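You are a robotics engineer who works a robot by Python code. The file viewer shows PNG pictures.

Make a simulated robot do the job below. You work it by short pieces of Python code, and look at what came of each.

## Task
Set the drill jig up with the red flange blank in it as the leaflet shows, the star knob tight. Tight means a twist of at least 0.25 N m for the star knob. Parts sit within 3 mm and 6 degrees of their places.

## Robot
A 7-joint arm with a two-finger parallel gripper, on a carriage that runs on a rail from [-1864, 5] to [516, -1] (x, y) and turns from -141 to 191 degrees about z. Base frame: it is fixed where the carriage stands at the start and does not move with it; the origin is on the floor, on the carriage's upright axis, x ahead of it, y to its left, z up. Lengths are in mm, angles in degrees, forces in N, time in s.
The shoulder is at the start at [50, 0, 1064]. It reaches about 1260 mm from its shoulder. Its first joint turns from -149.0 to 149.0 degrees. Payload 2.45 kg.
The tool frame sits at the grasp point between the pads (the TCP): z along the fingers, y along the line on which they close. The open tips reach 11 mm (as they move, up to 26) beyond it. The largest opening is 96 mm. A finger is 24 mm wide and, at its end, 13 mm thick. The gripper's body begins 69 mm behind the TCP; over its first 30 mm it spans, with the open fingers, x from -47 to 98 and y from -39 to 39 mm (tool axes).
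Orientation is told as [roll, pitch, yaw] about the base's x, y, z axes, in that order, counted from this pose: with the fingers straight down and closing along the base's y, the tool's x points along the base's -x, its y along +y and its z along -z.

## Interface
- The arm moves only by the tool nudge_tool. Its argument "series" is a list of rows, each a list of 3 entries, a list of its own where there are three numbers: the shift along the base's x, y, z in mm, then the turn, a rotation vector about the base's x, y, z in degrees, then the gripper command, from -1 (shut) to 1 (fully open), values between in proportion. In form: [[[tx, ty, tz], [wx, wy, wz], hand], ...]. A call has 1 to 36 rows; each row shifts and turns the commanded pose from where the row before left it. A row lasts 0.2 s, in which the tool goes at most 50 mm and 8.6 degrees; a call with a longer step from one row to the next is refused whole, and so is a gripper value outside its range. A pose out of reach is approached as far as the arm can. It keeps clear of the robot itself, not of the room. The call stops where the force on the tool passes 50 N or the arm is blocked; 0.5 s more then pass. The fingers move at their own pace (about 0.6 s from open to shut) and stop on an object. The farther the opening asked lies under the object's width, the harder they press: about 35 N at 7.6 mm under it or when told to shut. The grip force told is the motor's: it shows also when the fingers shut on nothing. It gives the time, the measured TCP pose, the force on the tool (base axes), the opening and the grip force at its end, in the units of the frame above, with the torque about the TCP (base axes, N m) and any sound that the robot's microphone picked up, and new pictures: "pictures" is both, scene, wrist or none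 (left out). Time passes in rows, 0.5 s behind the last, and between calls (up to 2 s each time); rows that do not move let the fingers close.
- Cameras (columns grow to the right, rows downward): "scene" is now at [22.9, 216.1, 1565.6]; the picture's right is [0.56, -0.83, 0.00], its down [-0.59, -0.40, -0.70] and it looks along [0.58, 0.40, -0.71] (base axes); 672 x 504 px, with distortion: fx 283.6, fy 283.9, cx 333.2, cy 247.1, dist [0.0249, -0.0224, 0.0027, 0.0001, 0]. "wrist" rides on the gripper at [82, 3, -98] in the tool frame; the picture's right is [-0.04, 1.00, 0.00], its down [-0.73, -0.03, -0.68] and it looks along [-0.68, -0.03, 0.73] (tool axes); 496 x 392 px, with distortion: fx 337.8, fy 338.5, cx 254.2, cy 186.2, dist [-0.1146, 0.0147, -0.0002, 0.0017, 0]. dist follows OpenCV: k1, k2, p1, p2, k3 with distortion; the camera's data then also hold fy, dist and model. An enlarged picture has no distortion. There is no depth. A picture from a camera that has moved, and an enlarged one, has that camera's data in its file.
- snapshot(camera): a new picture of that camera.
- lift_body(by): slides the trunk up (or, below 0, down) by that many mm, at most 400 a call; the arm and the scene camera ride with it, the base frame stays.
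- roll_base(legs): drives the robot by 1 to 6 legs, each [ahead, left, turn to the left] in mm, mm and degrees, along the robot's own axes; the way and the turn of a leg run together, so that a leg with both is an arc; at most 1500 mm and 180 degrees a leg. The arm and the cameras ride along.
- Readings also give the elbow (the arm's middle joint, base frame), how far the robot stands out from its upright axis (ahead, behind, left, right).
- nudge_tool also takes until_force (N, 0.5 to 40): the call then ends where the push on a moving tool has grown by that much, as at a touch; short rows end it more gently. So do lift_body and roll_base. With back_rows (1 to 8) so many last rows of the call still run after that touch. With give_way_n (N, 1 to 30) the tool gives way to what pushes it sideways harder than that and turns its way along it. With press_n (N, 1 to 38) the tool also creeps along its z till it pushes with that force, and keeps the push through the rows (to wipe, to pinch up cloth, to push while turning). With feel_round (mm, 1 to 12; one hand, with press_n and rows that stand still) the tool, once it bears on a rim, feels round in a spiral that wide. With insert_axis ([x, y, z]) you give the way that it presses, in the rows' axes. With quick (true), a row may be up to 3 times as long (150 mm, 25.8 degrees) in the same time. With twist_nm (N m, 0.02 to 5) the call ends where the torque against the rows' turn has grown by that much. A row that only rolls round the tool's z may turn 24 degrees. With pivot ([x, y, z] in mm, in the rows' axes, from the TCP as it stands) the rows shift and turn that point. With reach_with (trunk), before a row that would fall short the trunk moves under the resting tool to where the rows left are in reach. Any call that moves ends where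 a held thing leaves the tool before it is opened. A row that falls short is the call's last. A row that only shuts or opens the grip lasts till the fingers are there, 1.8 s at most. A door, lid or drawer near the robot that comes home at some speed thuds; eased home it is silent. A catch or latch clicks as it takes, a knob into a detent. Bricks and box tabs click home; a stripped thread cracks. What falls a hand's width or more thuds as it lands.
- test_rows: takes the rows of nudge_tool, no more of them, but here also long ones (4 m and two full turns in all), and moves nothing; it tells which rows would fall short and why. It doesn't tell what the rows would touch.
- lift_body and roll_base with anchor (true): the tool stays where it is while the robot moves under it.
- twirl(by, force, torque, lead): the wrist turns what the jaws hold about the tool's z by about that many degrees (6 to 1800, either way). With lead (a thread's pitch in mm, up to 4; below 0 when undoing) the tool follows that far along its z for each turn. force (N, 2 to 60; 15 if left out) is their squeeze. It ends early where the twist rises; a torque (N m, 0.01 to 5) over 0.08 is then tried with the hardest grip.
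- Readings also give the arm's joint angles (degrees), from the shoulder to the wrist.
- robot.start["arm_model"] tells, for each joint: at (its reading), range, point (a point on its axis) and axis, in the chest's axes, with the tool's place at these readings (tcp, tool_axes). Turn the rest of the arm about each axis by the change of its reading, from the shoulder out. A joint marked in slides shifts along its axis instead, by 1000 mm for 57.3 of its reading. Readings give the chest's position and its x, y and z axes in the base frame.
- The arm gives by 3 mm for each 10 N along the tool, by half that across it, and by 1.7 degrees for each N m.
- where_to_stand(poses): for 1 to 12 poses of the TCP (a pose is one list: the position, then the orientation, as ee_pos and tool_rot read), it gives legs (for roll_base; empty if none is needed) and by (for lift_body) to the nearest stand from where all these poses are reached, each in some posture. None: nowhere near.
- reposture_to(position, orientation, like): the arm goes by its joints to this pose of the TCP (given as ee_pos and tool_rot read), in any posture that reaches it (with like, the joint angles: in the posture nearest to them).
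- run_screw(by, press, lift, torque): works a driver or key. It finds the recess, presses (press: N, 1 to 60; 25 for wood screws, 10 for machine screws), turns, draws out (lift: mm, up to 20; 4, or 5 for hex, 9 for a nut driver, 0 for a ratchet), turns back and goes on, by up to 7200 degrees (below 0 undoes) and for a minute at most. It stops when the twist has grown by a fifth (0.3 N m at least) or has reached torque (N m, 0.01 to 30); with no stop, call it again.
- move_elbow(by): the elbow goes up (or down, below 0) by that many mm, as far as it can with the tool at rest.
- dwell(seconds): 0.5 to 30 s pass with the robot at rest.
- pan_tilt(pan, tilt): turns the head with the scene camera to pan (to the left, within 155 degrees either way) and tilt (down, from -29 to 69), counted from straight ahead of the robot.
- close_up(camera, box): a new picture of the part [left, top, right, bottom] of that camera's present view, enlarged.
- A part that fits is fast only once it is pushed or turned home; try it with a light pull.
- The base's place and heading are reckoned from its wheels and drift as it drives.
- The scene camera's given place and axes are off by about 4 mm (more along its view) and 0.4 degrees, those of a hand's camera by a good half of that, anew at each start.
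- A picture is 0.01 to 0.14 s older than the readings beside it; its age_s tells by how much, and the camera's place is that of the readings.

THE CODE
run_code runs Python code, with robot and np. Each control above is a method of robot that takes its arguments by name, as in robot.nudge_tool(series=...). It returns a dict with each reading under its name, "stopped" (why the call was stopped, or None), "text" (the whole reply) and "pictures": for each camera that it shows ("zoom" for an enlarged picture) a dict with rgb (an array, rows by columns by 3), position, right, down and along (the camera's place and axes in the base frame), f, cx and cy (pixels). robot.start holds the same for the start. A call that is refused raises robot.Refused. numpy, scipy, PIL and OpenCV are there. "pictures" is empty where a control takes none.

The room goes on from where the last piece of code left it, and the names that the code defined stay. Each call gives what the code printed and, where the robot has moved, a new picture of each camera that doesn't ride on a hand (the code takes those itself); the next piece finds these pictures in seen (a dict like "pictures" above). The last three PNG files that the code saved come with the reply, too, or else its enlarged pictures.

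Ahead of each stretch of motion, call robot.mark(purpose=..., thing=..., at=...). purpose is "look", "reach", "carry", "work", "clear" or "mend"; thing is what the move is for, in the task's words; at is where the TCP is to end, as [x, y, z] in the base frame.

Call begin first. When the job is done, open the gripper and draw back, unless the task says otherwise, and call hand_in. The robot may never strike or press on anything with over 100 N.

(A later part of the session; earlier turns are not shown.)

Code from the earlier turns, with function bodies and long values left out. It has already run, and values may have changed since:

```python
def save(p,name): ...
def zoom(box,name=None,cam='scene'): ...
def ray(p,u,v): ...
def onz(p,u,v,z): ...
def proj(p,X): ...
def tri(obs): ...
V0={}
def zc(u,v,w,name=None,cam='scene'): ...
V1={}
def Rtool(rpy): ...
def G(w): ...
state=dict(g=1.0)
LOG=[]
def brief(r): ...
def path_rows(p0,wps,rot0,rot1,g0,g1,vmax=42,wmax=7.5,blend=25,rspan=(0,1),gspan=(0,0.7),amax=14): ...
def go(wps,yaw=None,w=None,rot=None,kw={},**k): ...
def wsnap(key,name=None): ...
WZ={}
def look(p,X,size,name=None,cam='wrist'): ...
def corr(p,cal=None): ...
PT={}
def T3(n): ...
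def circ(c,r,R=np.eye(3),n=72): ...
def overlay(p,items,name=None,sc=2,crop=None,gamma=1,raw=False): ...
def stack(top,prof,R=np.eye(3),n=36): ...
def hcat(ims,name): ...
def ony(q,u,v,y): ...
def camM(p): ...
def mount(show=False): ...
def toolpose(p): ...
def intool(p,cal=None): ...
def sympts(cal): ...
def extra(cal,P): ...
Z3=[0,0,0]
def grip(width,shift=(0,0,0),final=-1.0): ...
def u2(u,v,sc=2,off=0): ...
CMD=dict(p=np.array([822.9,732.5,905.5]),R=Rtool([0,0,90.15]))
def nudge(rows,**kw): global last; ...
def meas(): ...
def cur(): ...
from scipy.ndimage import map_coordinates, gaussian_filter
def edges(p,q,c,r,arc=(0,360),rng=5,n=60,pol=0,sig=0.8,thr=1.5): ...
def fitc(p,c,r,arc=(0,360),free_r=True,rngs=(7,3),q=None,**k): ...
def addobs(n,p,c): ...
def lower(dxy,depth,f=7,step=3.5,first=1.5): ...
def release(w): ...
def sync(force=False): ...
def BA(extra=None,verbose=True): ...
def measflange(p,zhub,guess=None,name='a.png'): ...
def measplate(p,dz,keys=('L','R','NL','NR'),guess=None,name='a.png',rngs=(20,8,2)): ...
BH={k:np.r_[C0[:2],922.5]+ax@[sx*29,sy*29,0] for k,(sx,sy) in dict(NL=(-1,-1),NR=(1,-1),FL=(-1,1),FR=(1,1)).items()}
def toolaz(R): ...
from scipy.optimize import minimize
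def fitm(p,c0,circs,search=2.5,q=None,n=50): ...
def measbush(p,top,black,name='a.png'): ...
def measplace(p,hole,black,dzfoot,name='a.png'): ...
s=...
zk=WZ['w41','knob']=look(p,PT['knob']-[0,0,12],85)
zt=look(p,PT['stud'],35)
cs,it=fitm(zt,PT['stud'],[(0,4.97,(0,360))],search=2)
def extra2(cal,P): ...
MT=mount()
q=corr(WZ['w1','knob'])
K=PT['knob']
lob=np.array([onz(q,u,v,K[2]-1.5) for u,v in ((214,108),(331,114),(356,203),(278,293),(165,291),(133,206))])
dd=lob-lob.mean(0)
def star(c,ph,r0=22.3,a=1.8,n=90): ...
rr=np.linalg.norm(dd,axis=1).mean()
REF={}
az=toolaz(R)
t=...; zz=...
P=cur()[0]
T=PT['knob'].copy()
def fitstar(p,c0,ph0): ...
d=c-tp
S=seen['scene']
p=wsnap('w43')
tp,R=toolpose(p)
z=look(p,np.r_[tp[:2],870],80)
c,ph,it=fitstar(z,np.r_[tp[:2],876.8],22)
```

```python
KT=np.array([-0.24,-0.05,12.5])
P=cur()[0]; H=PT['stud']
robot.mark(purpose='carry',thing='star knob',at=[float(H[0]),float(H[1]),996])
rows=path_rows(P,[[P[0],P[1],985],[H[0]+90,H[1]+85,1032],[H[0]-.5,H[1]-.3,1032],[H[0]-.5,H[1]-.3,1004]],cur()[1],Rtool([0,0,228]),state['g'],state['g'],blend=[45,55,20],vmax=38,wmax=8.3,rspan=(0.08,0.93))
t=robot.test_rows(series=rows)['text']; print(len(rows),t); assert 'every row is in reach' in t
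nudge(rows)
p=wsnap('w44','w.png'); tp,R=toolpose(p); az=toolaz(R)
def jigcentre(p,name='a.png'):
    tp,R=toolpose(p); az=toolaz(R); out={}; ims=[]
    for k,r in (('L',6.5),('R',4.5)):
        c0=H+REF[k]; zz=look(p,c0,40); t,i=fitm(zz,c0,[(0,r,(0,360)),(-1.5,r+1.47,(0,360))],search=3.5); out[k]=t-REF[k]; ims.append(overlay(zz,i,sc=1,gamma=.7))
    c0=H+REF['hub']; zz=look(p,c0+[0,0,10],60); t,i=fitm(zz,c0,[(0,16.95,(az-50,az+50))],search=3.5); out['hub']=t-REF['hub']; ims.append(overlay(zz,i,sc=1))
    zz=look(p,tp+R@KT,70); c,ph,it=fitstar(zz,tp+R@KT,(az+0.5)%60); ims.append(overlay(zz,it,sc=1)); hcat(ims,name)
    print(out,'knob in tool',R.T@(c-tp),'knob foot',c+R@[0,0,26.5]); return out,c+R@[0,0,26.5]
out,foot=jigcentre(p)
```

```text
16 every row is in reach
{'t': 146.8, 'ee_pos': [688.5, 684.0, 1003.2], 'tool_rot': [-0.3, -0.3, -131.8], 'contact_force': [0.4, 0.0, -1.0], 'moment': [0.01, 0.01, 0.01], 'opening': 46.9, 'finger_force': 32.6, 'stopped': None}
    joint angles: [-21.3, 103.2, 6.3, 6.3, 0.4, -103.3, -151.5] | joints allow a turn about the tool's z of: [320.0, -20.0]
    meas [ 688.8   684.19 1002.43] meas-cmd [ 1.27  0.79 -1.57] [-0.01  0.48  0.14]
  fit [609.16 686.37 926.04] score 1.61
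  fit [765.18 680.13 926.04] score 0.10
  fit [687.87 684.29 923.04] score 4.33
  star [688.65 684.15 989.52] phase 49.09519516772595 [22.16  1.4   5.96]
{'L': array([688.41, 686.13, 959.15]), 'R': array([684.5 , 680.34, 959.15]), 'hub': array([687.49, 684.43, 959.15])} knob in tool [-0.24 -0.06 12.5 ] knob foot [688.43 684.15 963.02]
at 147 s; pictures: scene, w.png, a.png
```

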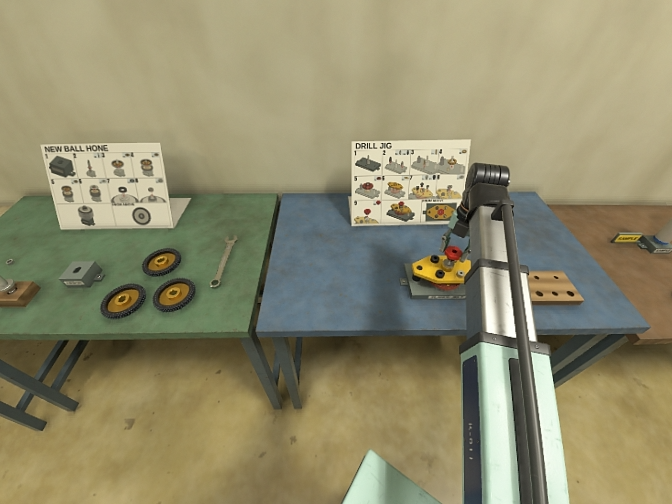

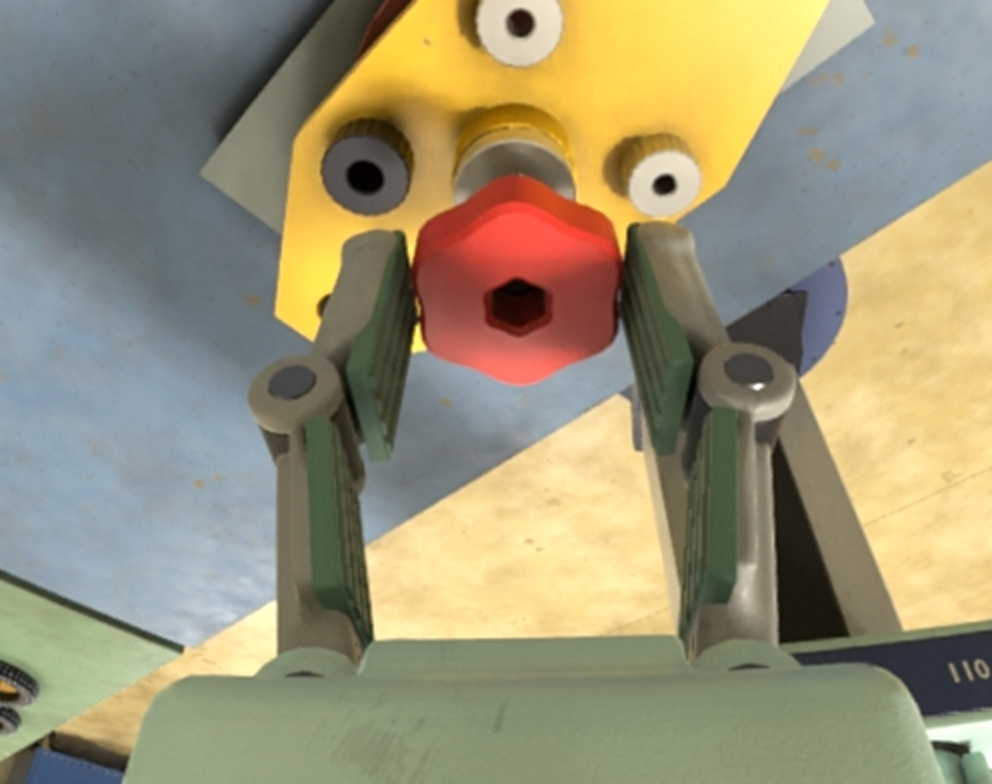

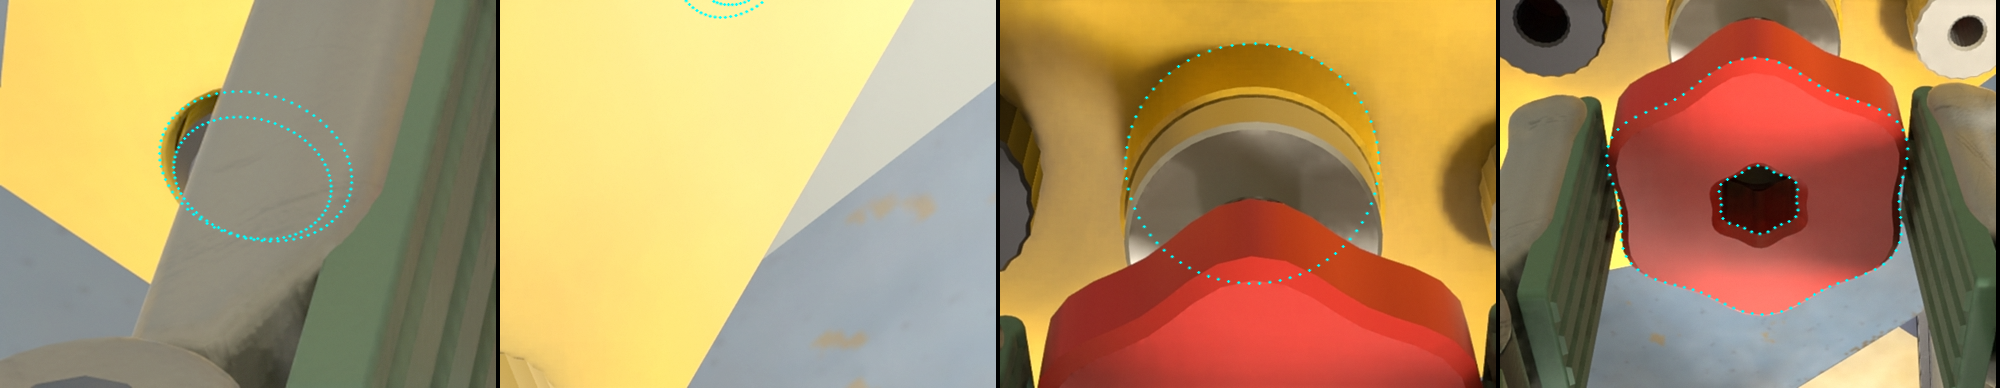

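```python
c0=np.r_[H[:2],944.3]; zz=look(p,c0,50); t,i=fitm(zz,c0,[(0,15.95,(az-80,az+80)),(-7,15.95,(az-55,az+55))],search=2.5)
S=seen['scene']; S['key']='s1'; zs=look(S,[688,684,965],110,cam='scene')
hcat([overlay(zz,i),overlay(zs,[circ(H,5,n=24),circ(foot,12.5,n=36),circ(t,16,n=36)],sc=1.5,gamma=.75)],'a.png'); print(t-foot,R[:,2])
```

```text
fit [688.07 684.35 944.3 ] score 4.71
[ -0.36   0.2  -18.72] [-0.01 -0.   -1.  ]
at 147 s; pictures: none, as the robot has not moved
```

View /workdir/runs/start0/a.png

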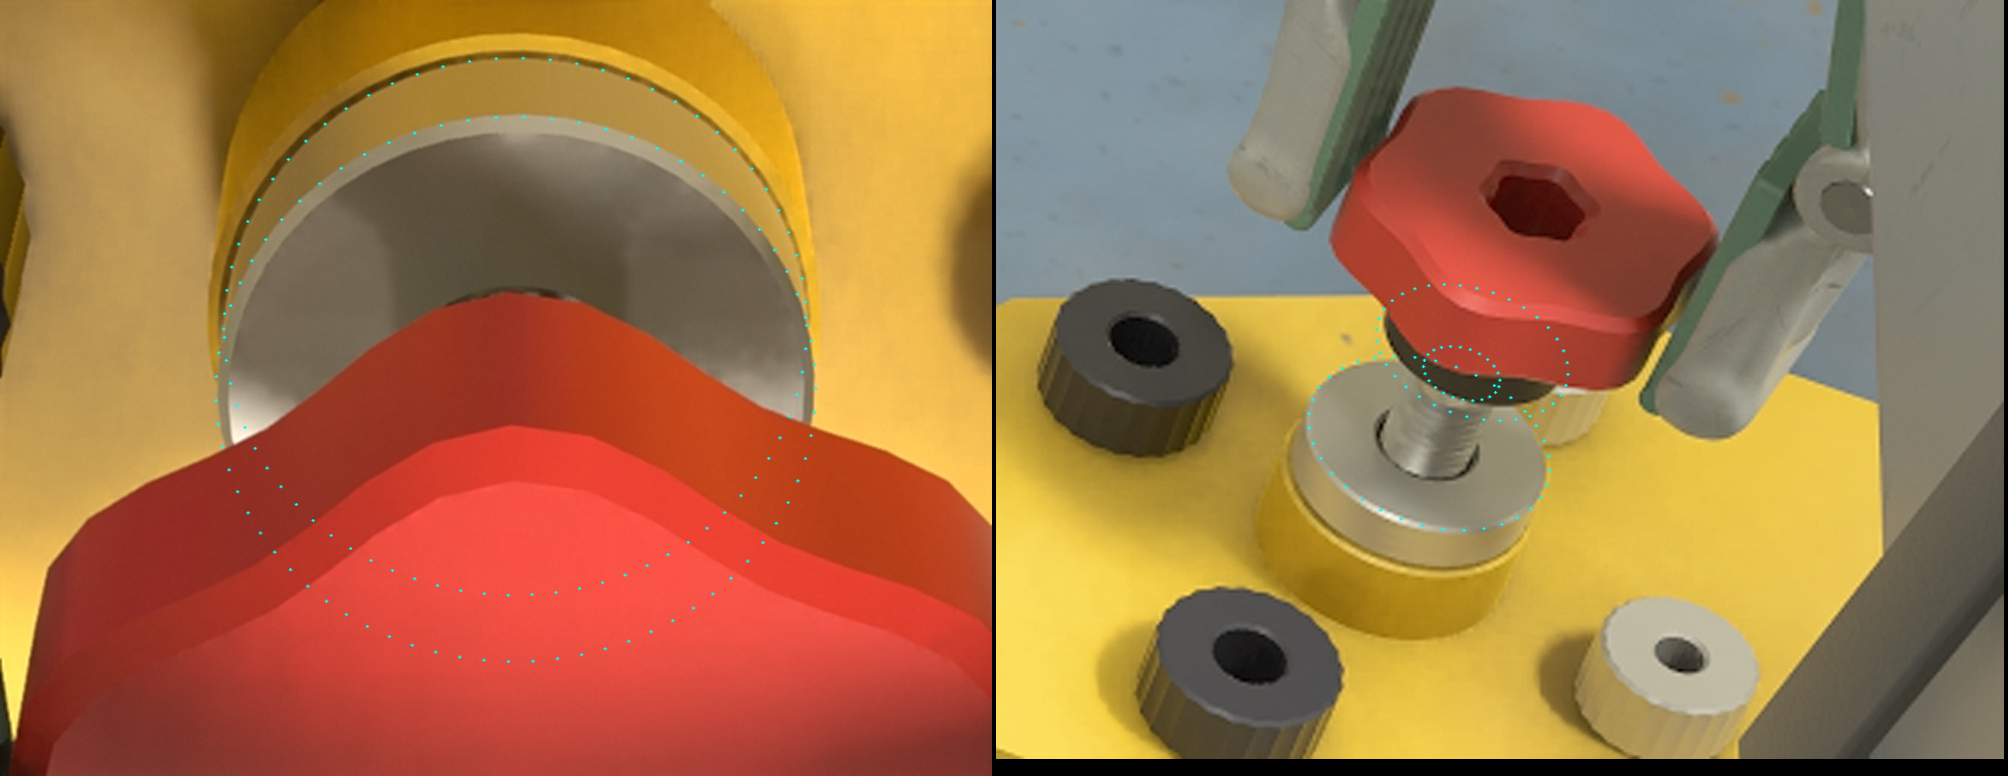

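```python
g=state['g']
nudge([[[-0.7,0.2,-1.5],[0,-0.35,0],g]]+[[[0,0,-1.3],Z3,g]]*10,until_force=4)
p=wsnap('w45','w.png'); tp,R=toolpose(p); az=toolaz(R)
zz=look(p,tp+R@KT,70); c,ph,it=fitstar(zz,tp+R@KT,(az+0.5)%60); print(R.T@(c-tp))
S=robot.snapshot(camera='scene')['pictures']['scene']; S['key']='s1'; look(S,[688,684,965],110,'b.png',cam='scene')
```

```text
{'t': 149.2, 'ee_pos': [687.1, 682.4, 991.0], 'tool_rot': [0.0, 0.1, -131.9], 'contact_force': [0.3, 1.3, 1.2], 'moment': [0.0, -0.05, 0.01], 'opening': 46.9, 'finger_force': 32.9, 'stopped': None}
    joint angles: [-21.6, 102.2, 6.2, 6.2, -0.2, -102.1, -151.4] | joints allow a turn about the tool's z of: [320.0, -20.0]
    meas [688.26 683.02 991.09] meas-cmd [ 0.86 -0.93  2.3 ] [-0.01  0.1   0.12]
  star [688.76 683.27 978.64] phase 48.81025208325782 [22.09  1.38  5.92]
[-0.16 -0.05 12.5 ]
at 149 s; pictures: scene, w.png, b.png
```

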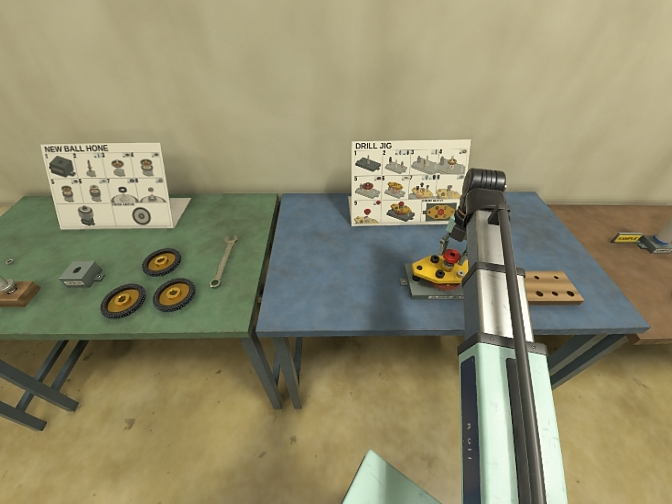

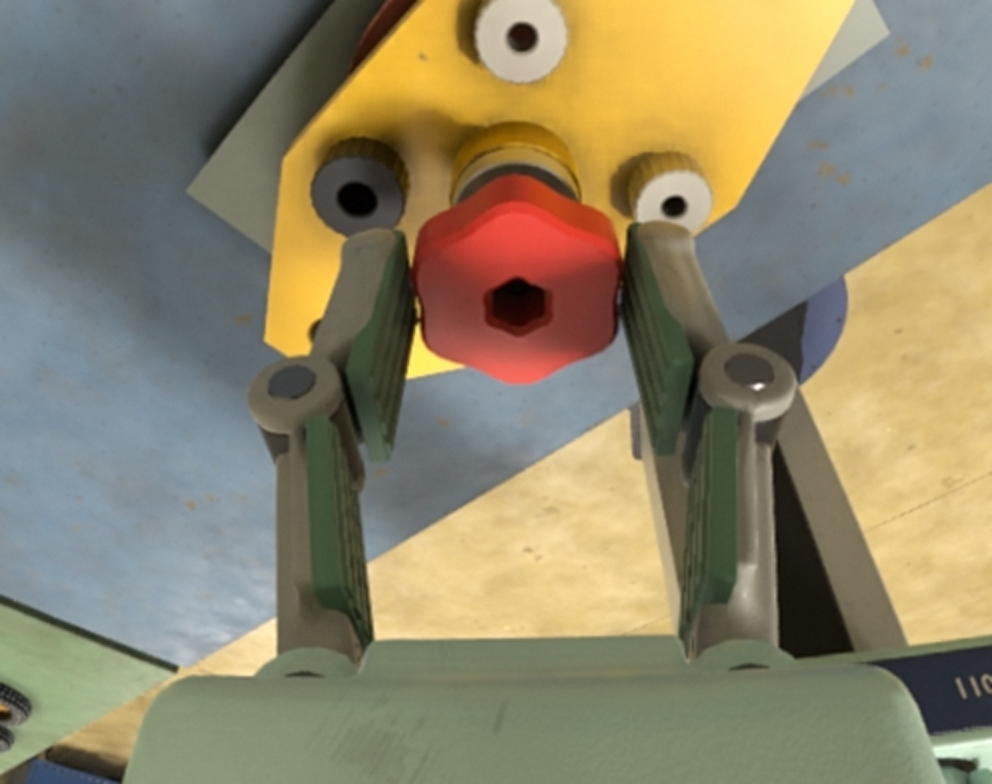

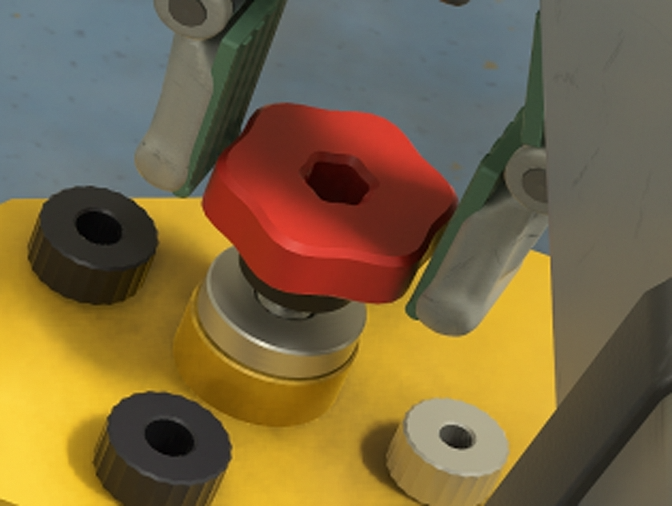

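```python
robot.mark(purpose='work',thing='star knob',at=[float(H[0]),float(H[1]),984])
rows=[[Z3,[0,0,-a],g] for a in [8,14]+[20]*13+[12,6]]
try:
    r=nudge(rows,press_n=4,twist_nm=0.25)
except robot.Refused as e:
    print('refused',e)
p=wsnap('w46','w.png'); tp,R=toolpose(p); az=toolaz(R)
zz=look(p,tp+R@KT,70); c,ph,it=fitstar(zz,tp+R@KT,(az+0.5)%60); print(R.T@(c-tp),az%60)
S=robot.snapshot(camera='scene')['pictures']['scene']; S['key']='s1'; look(S,[688,684,965],110,'b.png',cam='scene')
```

```text
{'t': 153.4, 'ee_pos': [689.1, 683.5, 989.0], 'tool_rot': [0.3, 0.1, -72.1], 'contact_force': [0.0, 0.2, 2.5], 'moment': [-0.01, -0.03, 0.06], 'opening': 46.9, 'finger_force': 32.9, 'stopped': None}
    joint angles: [-21.5, 102.0, 6.2, 6.2, -0.1, -101.9, 148.7] | joints allow a turn about the tool's z of: [20.0, -320.0]
    meas [688.27 683.89 988.82] meas-cmd [ 0.48  0.35 -1.01] [-0.04 -0.01  0.02]
  star [687.85 683.91 976.22] phase 48.62447006898307 [22.09  1.39  5.93]
[-0.2  -0.06 12.5 ] 48.10073162781835
at 153 s; pictures: scene, w.png, b.png
```

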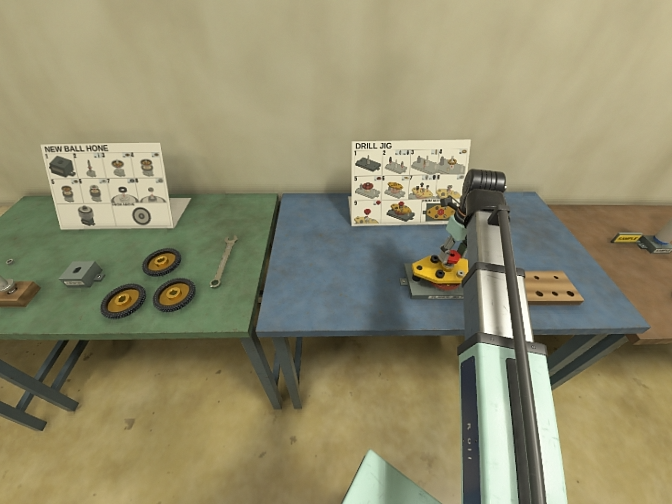

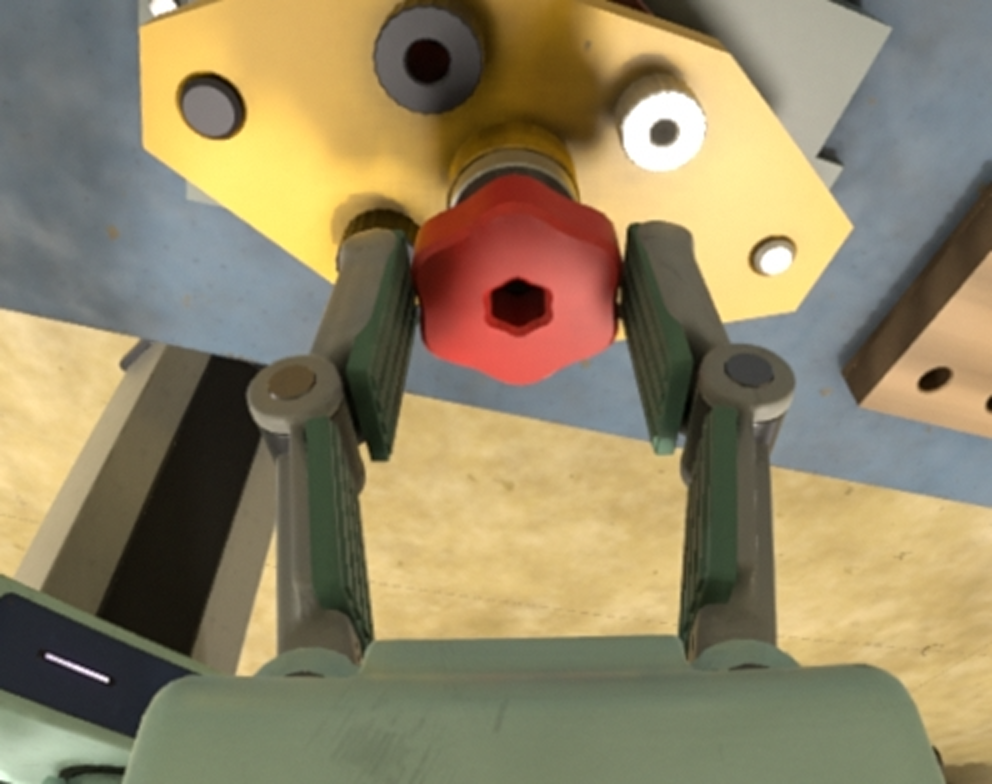

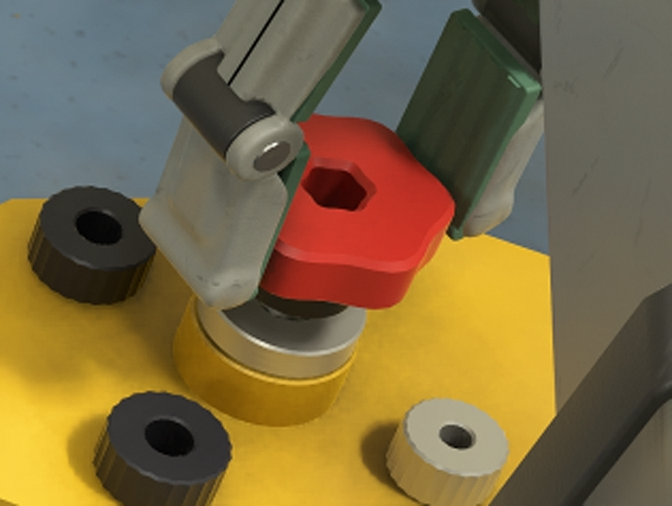

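```python
robot.mark(purpose='work',thing='star knob',at=[float(H[0]),float(H[1]),984])
r=robot.twirl(by=1440,force=22,torque=0.45,lead=2.3); last=r; print(r['text']); sync(True)
p=wsnap('w47','w.png'); tp,R=toolpose(p)
S=robot.snapshot(camera='scene')['pictures']['scene']; S['key']='s1'; look(S,[688,684,965],110,'b.png',cam='scene')
```

```text
t: 206.6
ee_pos: [686.9, 683.2, 985.3]
tool_rot: [-0.7, -0.4, 88.0]
contact_force: [-0.2, -0.3, -0.4]
mean force: [-0.3, 0.05, -0.02]
moment: [-0.05, 0.02, 0.0]
opening: 70.1
finger_force: 0.0
joint angles: [-21.7, 101.8, 6.1, 6.1, -0.6, -101.3, -11.3]
elbow: [663.3, 586.0, 1181.6]
trunk travel left (down, up): [-569.0, 141.0]
robot x, y, heading: [504.9, -1.6, 55.4]
stands out: [712.0, 1568.0, 2192.0, 249.0]
chest position: [507.9, -1.8, 1064.2]
chest axes: [[0.5707, 0.8211, 0.0], [-0.8211, 0.5707, 0.0], [0.0, 0.0, 1.0]]
head pan, tilt: [34.2, 45.2]
fingers rolled: 1154.0
strokes: 9
stopped: the twist at the wrist rose to the torque asked for
    meas [687.26 683.65 985.33] meas-cmd [-0.75 -0.05 -3.49] [ -1.06  -0.97 160.01]
at 207 s; pictures: scene, w.png, b.png
```

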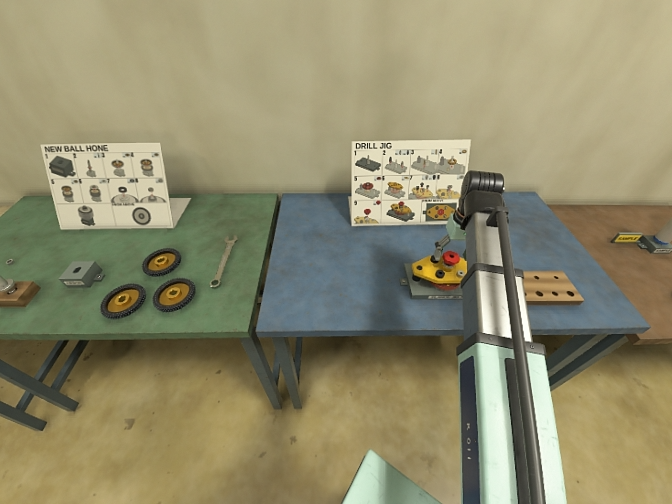

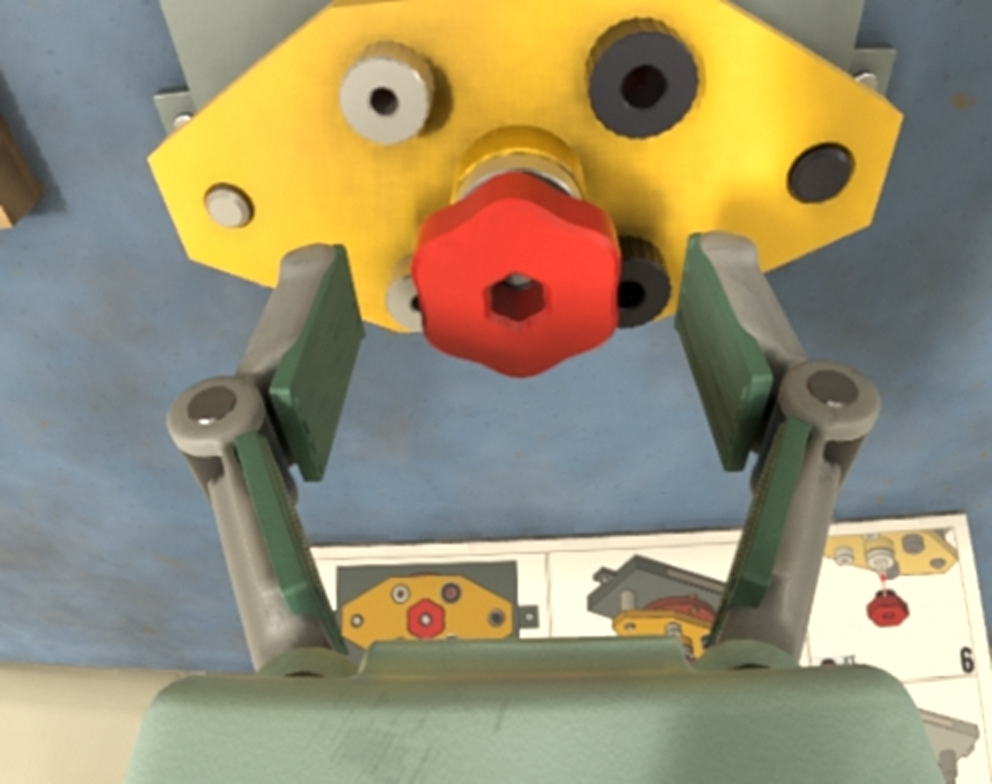

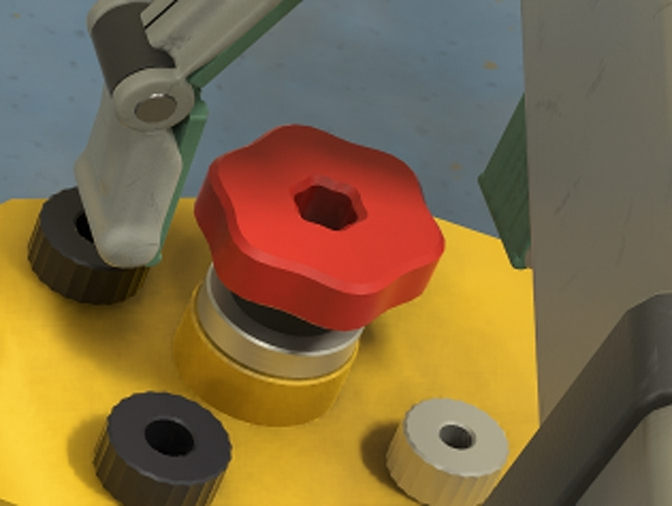

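```python
az=toolaz(R)
zz=look(p,np.r_[H[:2],968],75); c,ph,it=fitstar(zz,np.r_[tp[:2],971.5],(az+0.5)%60)
zw=look(p,np.r_[H[:2],948],46); t,i=fitm(zw,np.r_[H[:2],944.3],[(0,15.95,[(az-65,az-25),(az+25,az+65)]),(-7,15.95,(az-55,az+55))],search=2.5)
hcat([overlay(zz,it,sc=1.5),overlay(zw,i,sc=1.5,gamma=.7)],'a.png')
zs=look(S,[688,684,958],90,cam='scene')
tw,iw=fitm(zs,np.r_[H[:2],944.3],[(0,15.95,(170,320)),(-7,15.95,(170,310))],search=2.5)
for zt_ in (970.5,971.3,972.1): 
    ck,_,ik=fitstar(zs,np.r_[tw[:2],zt_],ph); print(zt_,ck-tw)
hb,ih=fitm(zs,np.r_[tw[:2],945.6],[(0,11.95,(195,300))],search=2.5); print('hub foot-washer',hb-tw)
hcat([overlay(zs,iw+ih+ik,sc=1.4,gamma=.7),overlay(zs,[],sc=1.4,gamma=.7)],'b.png')
z7=WZ['w7','knob']; z1=WZ['w1','knob']; z41=WZ['w41','knob']
obs=[]
for zq in (z1,z7,z41,V1['far'],V0['far']):
    cc,_,_=fitstar(zq,np.r_[PT['knob'][:2],876.8],22.4); obs.append((corr(zq),*proj(corr(zq),cc)))
print('knob edge on the table',tri(obs),'washer edge on the table',PT['washer'])
```

```text
star [687.75 683.86 971.5 ] phase 29.912878413779975 [21.92  1.32  5.9 ]
  fit [687.54 683.93 944.3 ] score 4.47
  fit [687.43 683.71 944.3 ] score 4.58
  star [688.13 684.68 970.5 ] phase 29.972943305574745 [22.07  1.31  5.9 ]
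970.5 [ 0.7   0.97 26.2 ]
  star [687.67 683.95 971.3 ] phase 29.97043548819056 [22.04  1.31  5.89]
971.3 [ 0.23  0.24 27.  ]
  star [687.2  683.22 972.1 ] phase 29.972931658537053 [22.01  1.31  5.89]
972.1 [-0.23 -0.49 27.8 ]
  fit [687.55 683.76 945.6 ] score 3.85
hub foot-washer [0.12 0.05 1.3 ]
  star [928.31 909.18 876.8 ] phase 22.394384626343182 [22.06  1.33  5.89]
  star [927.88 909.09 876.8 ] phase 22.387236160238597 [22.21  1.32  5.83]
  star [929.43 910.42 876.8 ] phase 22.427344358447073 [22.48  1.27  5.67]
  star [928.05 909.78 876.8 ] phase 22.47184722717014 [22.15  1.3   5.82]
  star [928.58 909.96 876.8 ] phase 22.195356805192453 [22.27  1.23  5.64]
knob edge on the table (array([928.1 , 909.26, 877.13]), [0.3249376793457265, 0.4350674467487343, 0.5610566417456896, 0.3533098860115635, 0.29163279672534315]) washer edge on the table [739.13 808.45 858.27]
at 207 s; pictures: a.png, b.png
```

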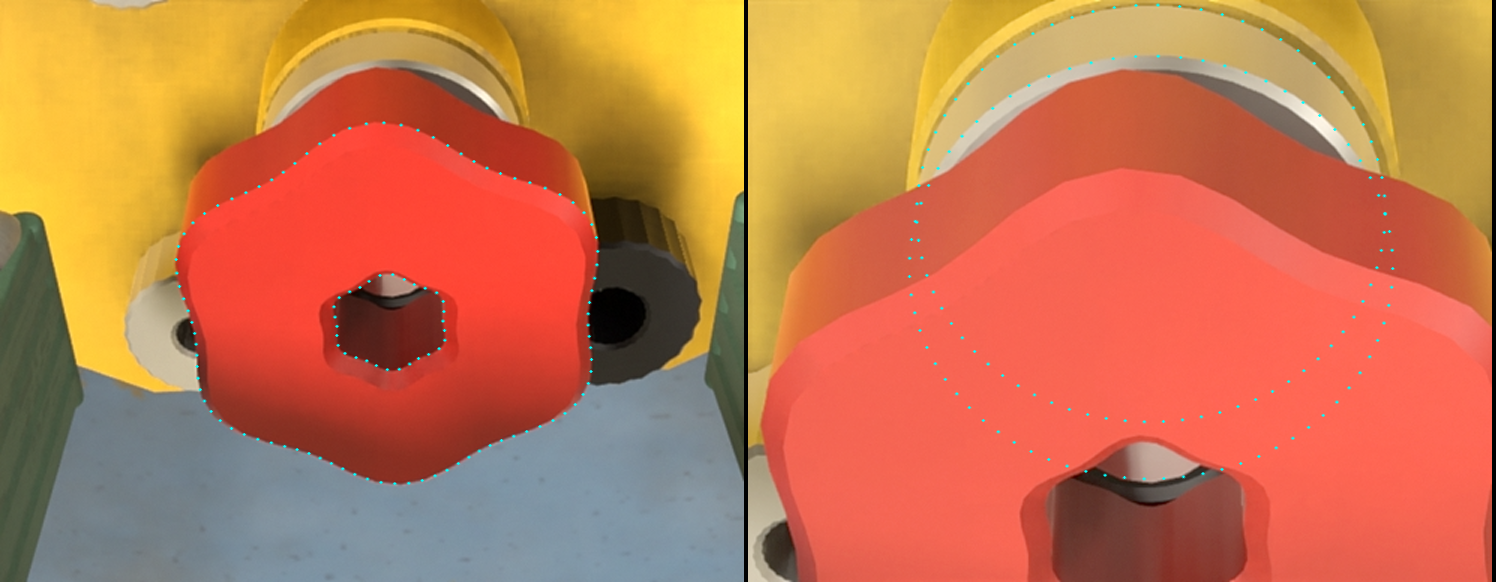

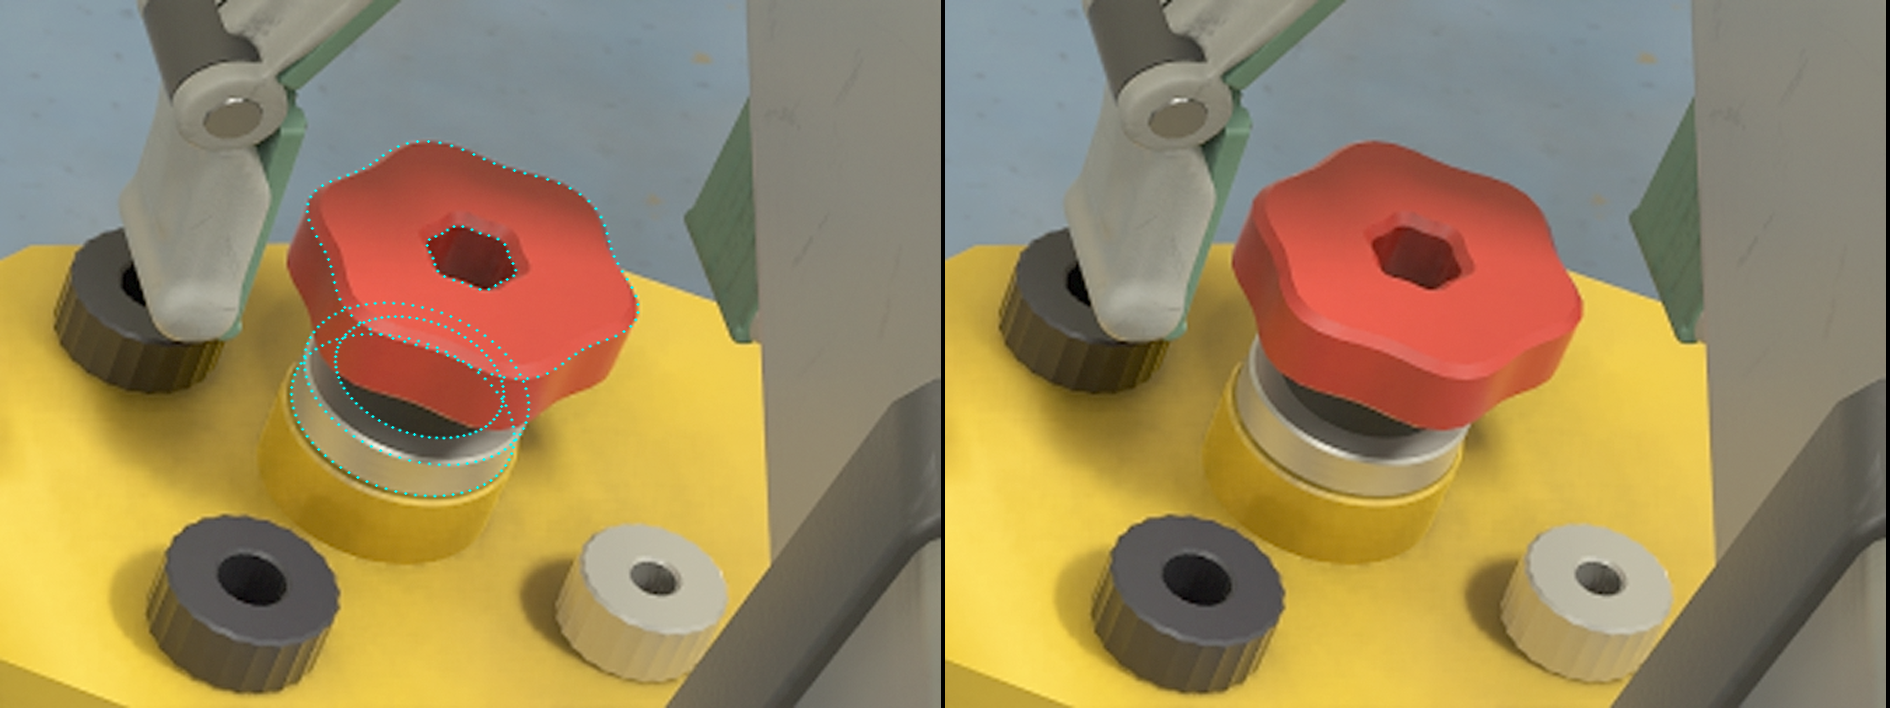

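```python
state['g']=G(70); CMD['p'],CMD['R']=meas(); P=cur()[0]
robot.mark(purpose='clear',thing='star knob',at=[735,600,1095])
go([[P[0],P[1],1060],[735,600,1095]],yaw=88,w=96,blend=35,vmax=34)
p=wsnap('w48'); look(p,[688,684,915],300,'a.png')
S=robot.snapshot(camera='scene')['pictures']['scene']; S['key']='s1'; look(S,[688,684,912],290,'b.png',cam='scene'); zc(450,250,380,'c.png')
print([l for t in LOG for l in t.split('\n') if 'sound' in l or 'heard' in l])
```

```text
{'t': 208.6, 'ee_pos': [735.1, 599.7, 1094.2], 'tool_rot': [-0.2, -0.2, 87.7], 'contact_force': [0.8, -0.4, 1.2], 'moment': [0.01, -0.02, 0.01], 'opening': 96.1, 'finger_force': 0.1, 'stopped': None}
    joint angles: [-15.3, 112.6, 5.3, 5.3, -0.2, -112.4, -17.3] | joints allow a turn about the tool's z of: [190.0, -150.0]
    meas [ 735.51  601.04 1094.01] meas-cmd [ 0.51  1.04 -0.99] [ 0.11 -0.17 -0.34]
[]
at 209 s; pictures: scene, a.png, b.png, c.png
```

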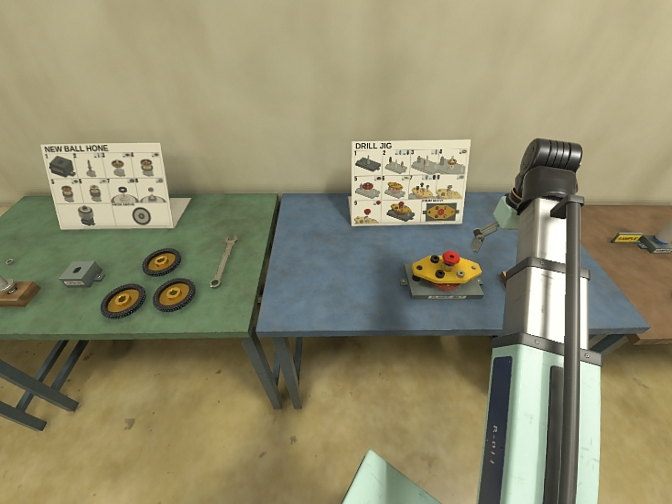

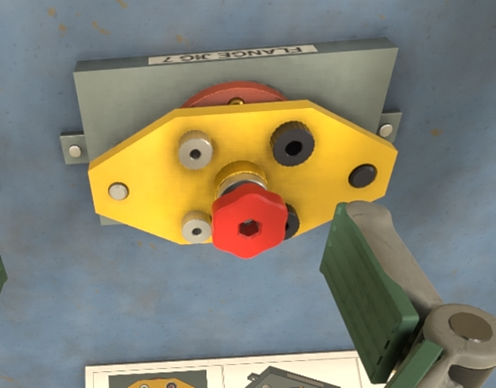

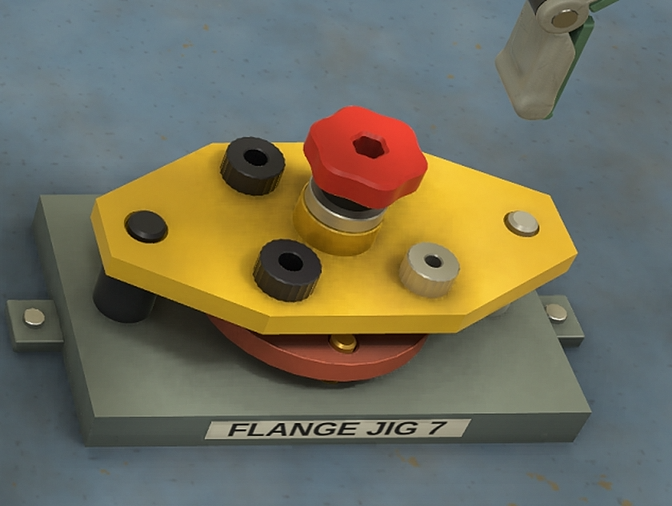

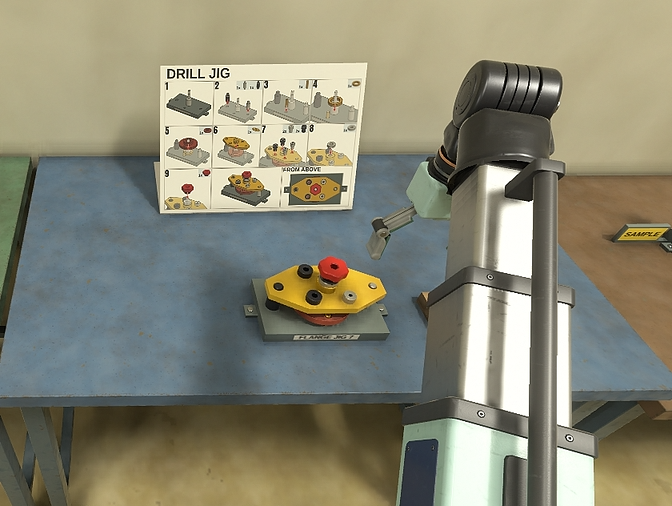

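Request:
hand_in()

```text
Handed in.
```

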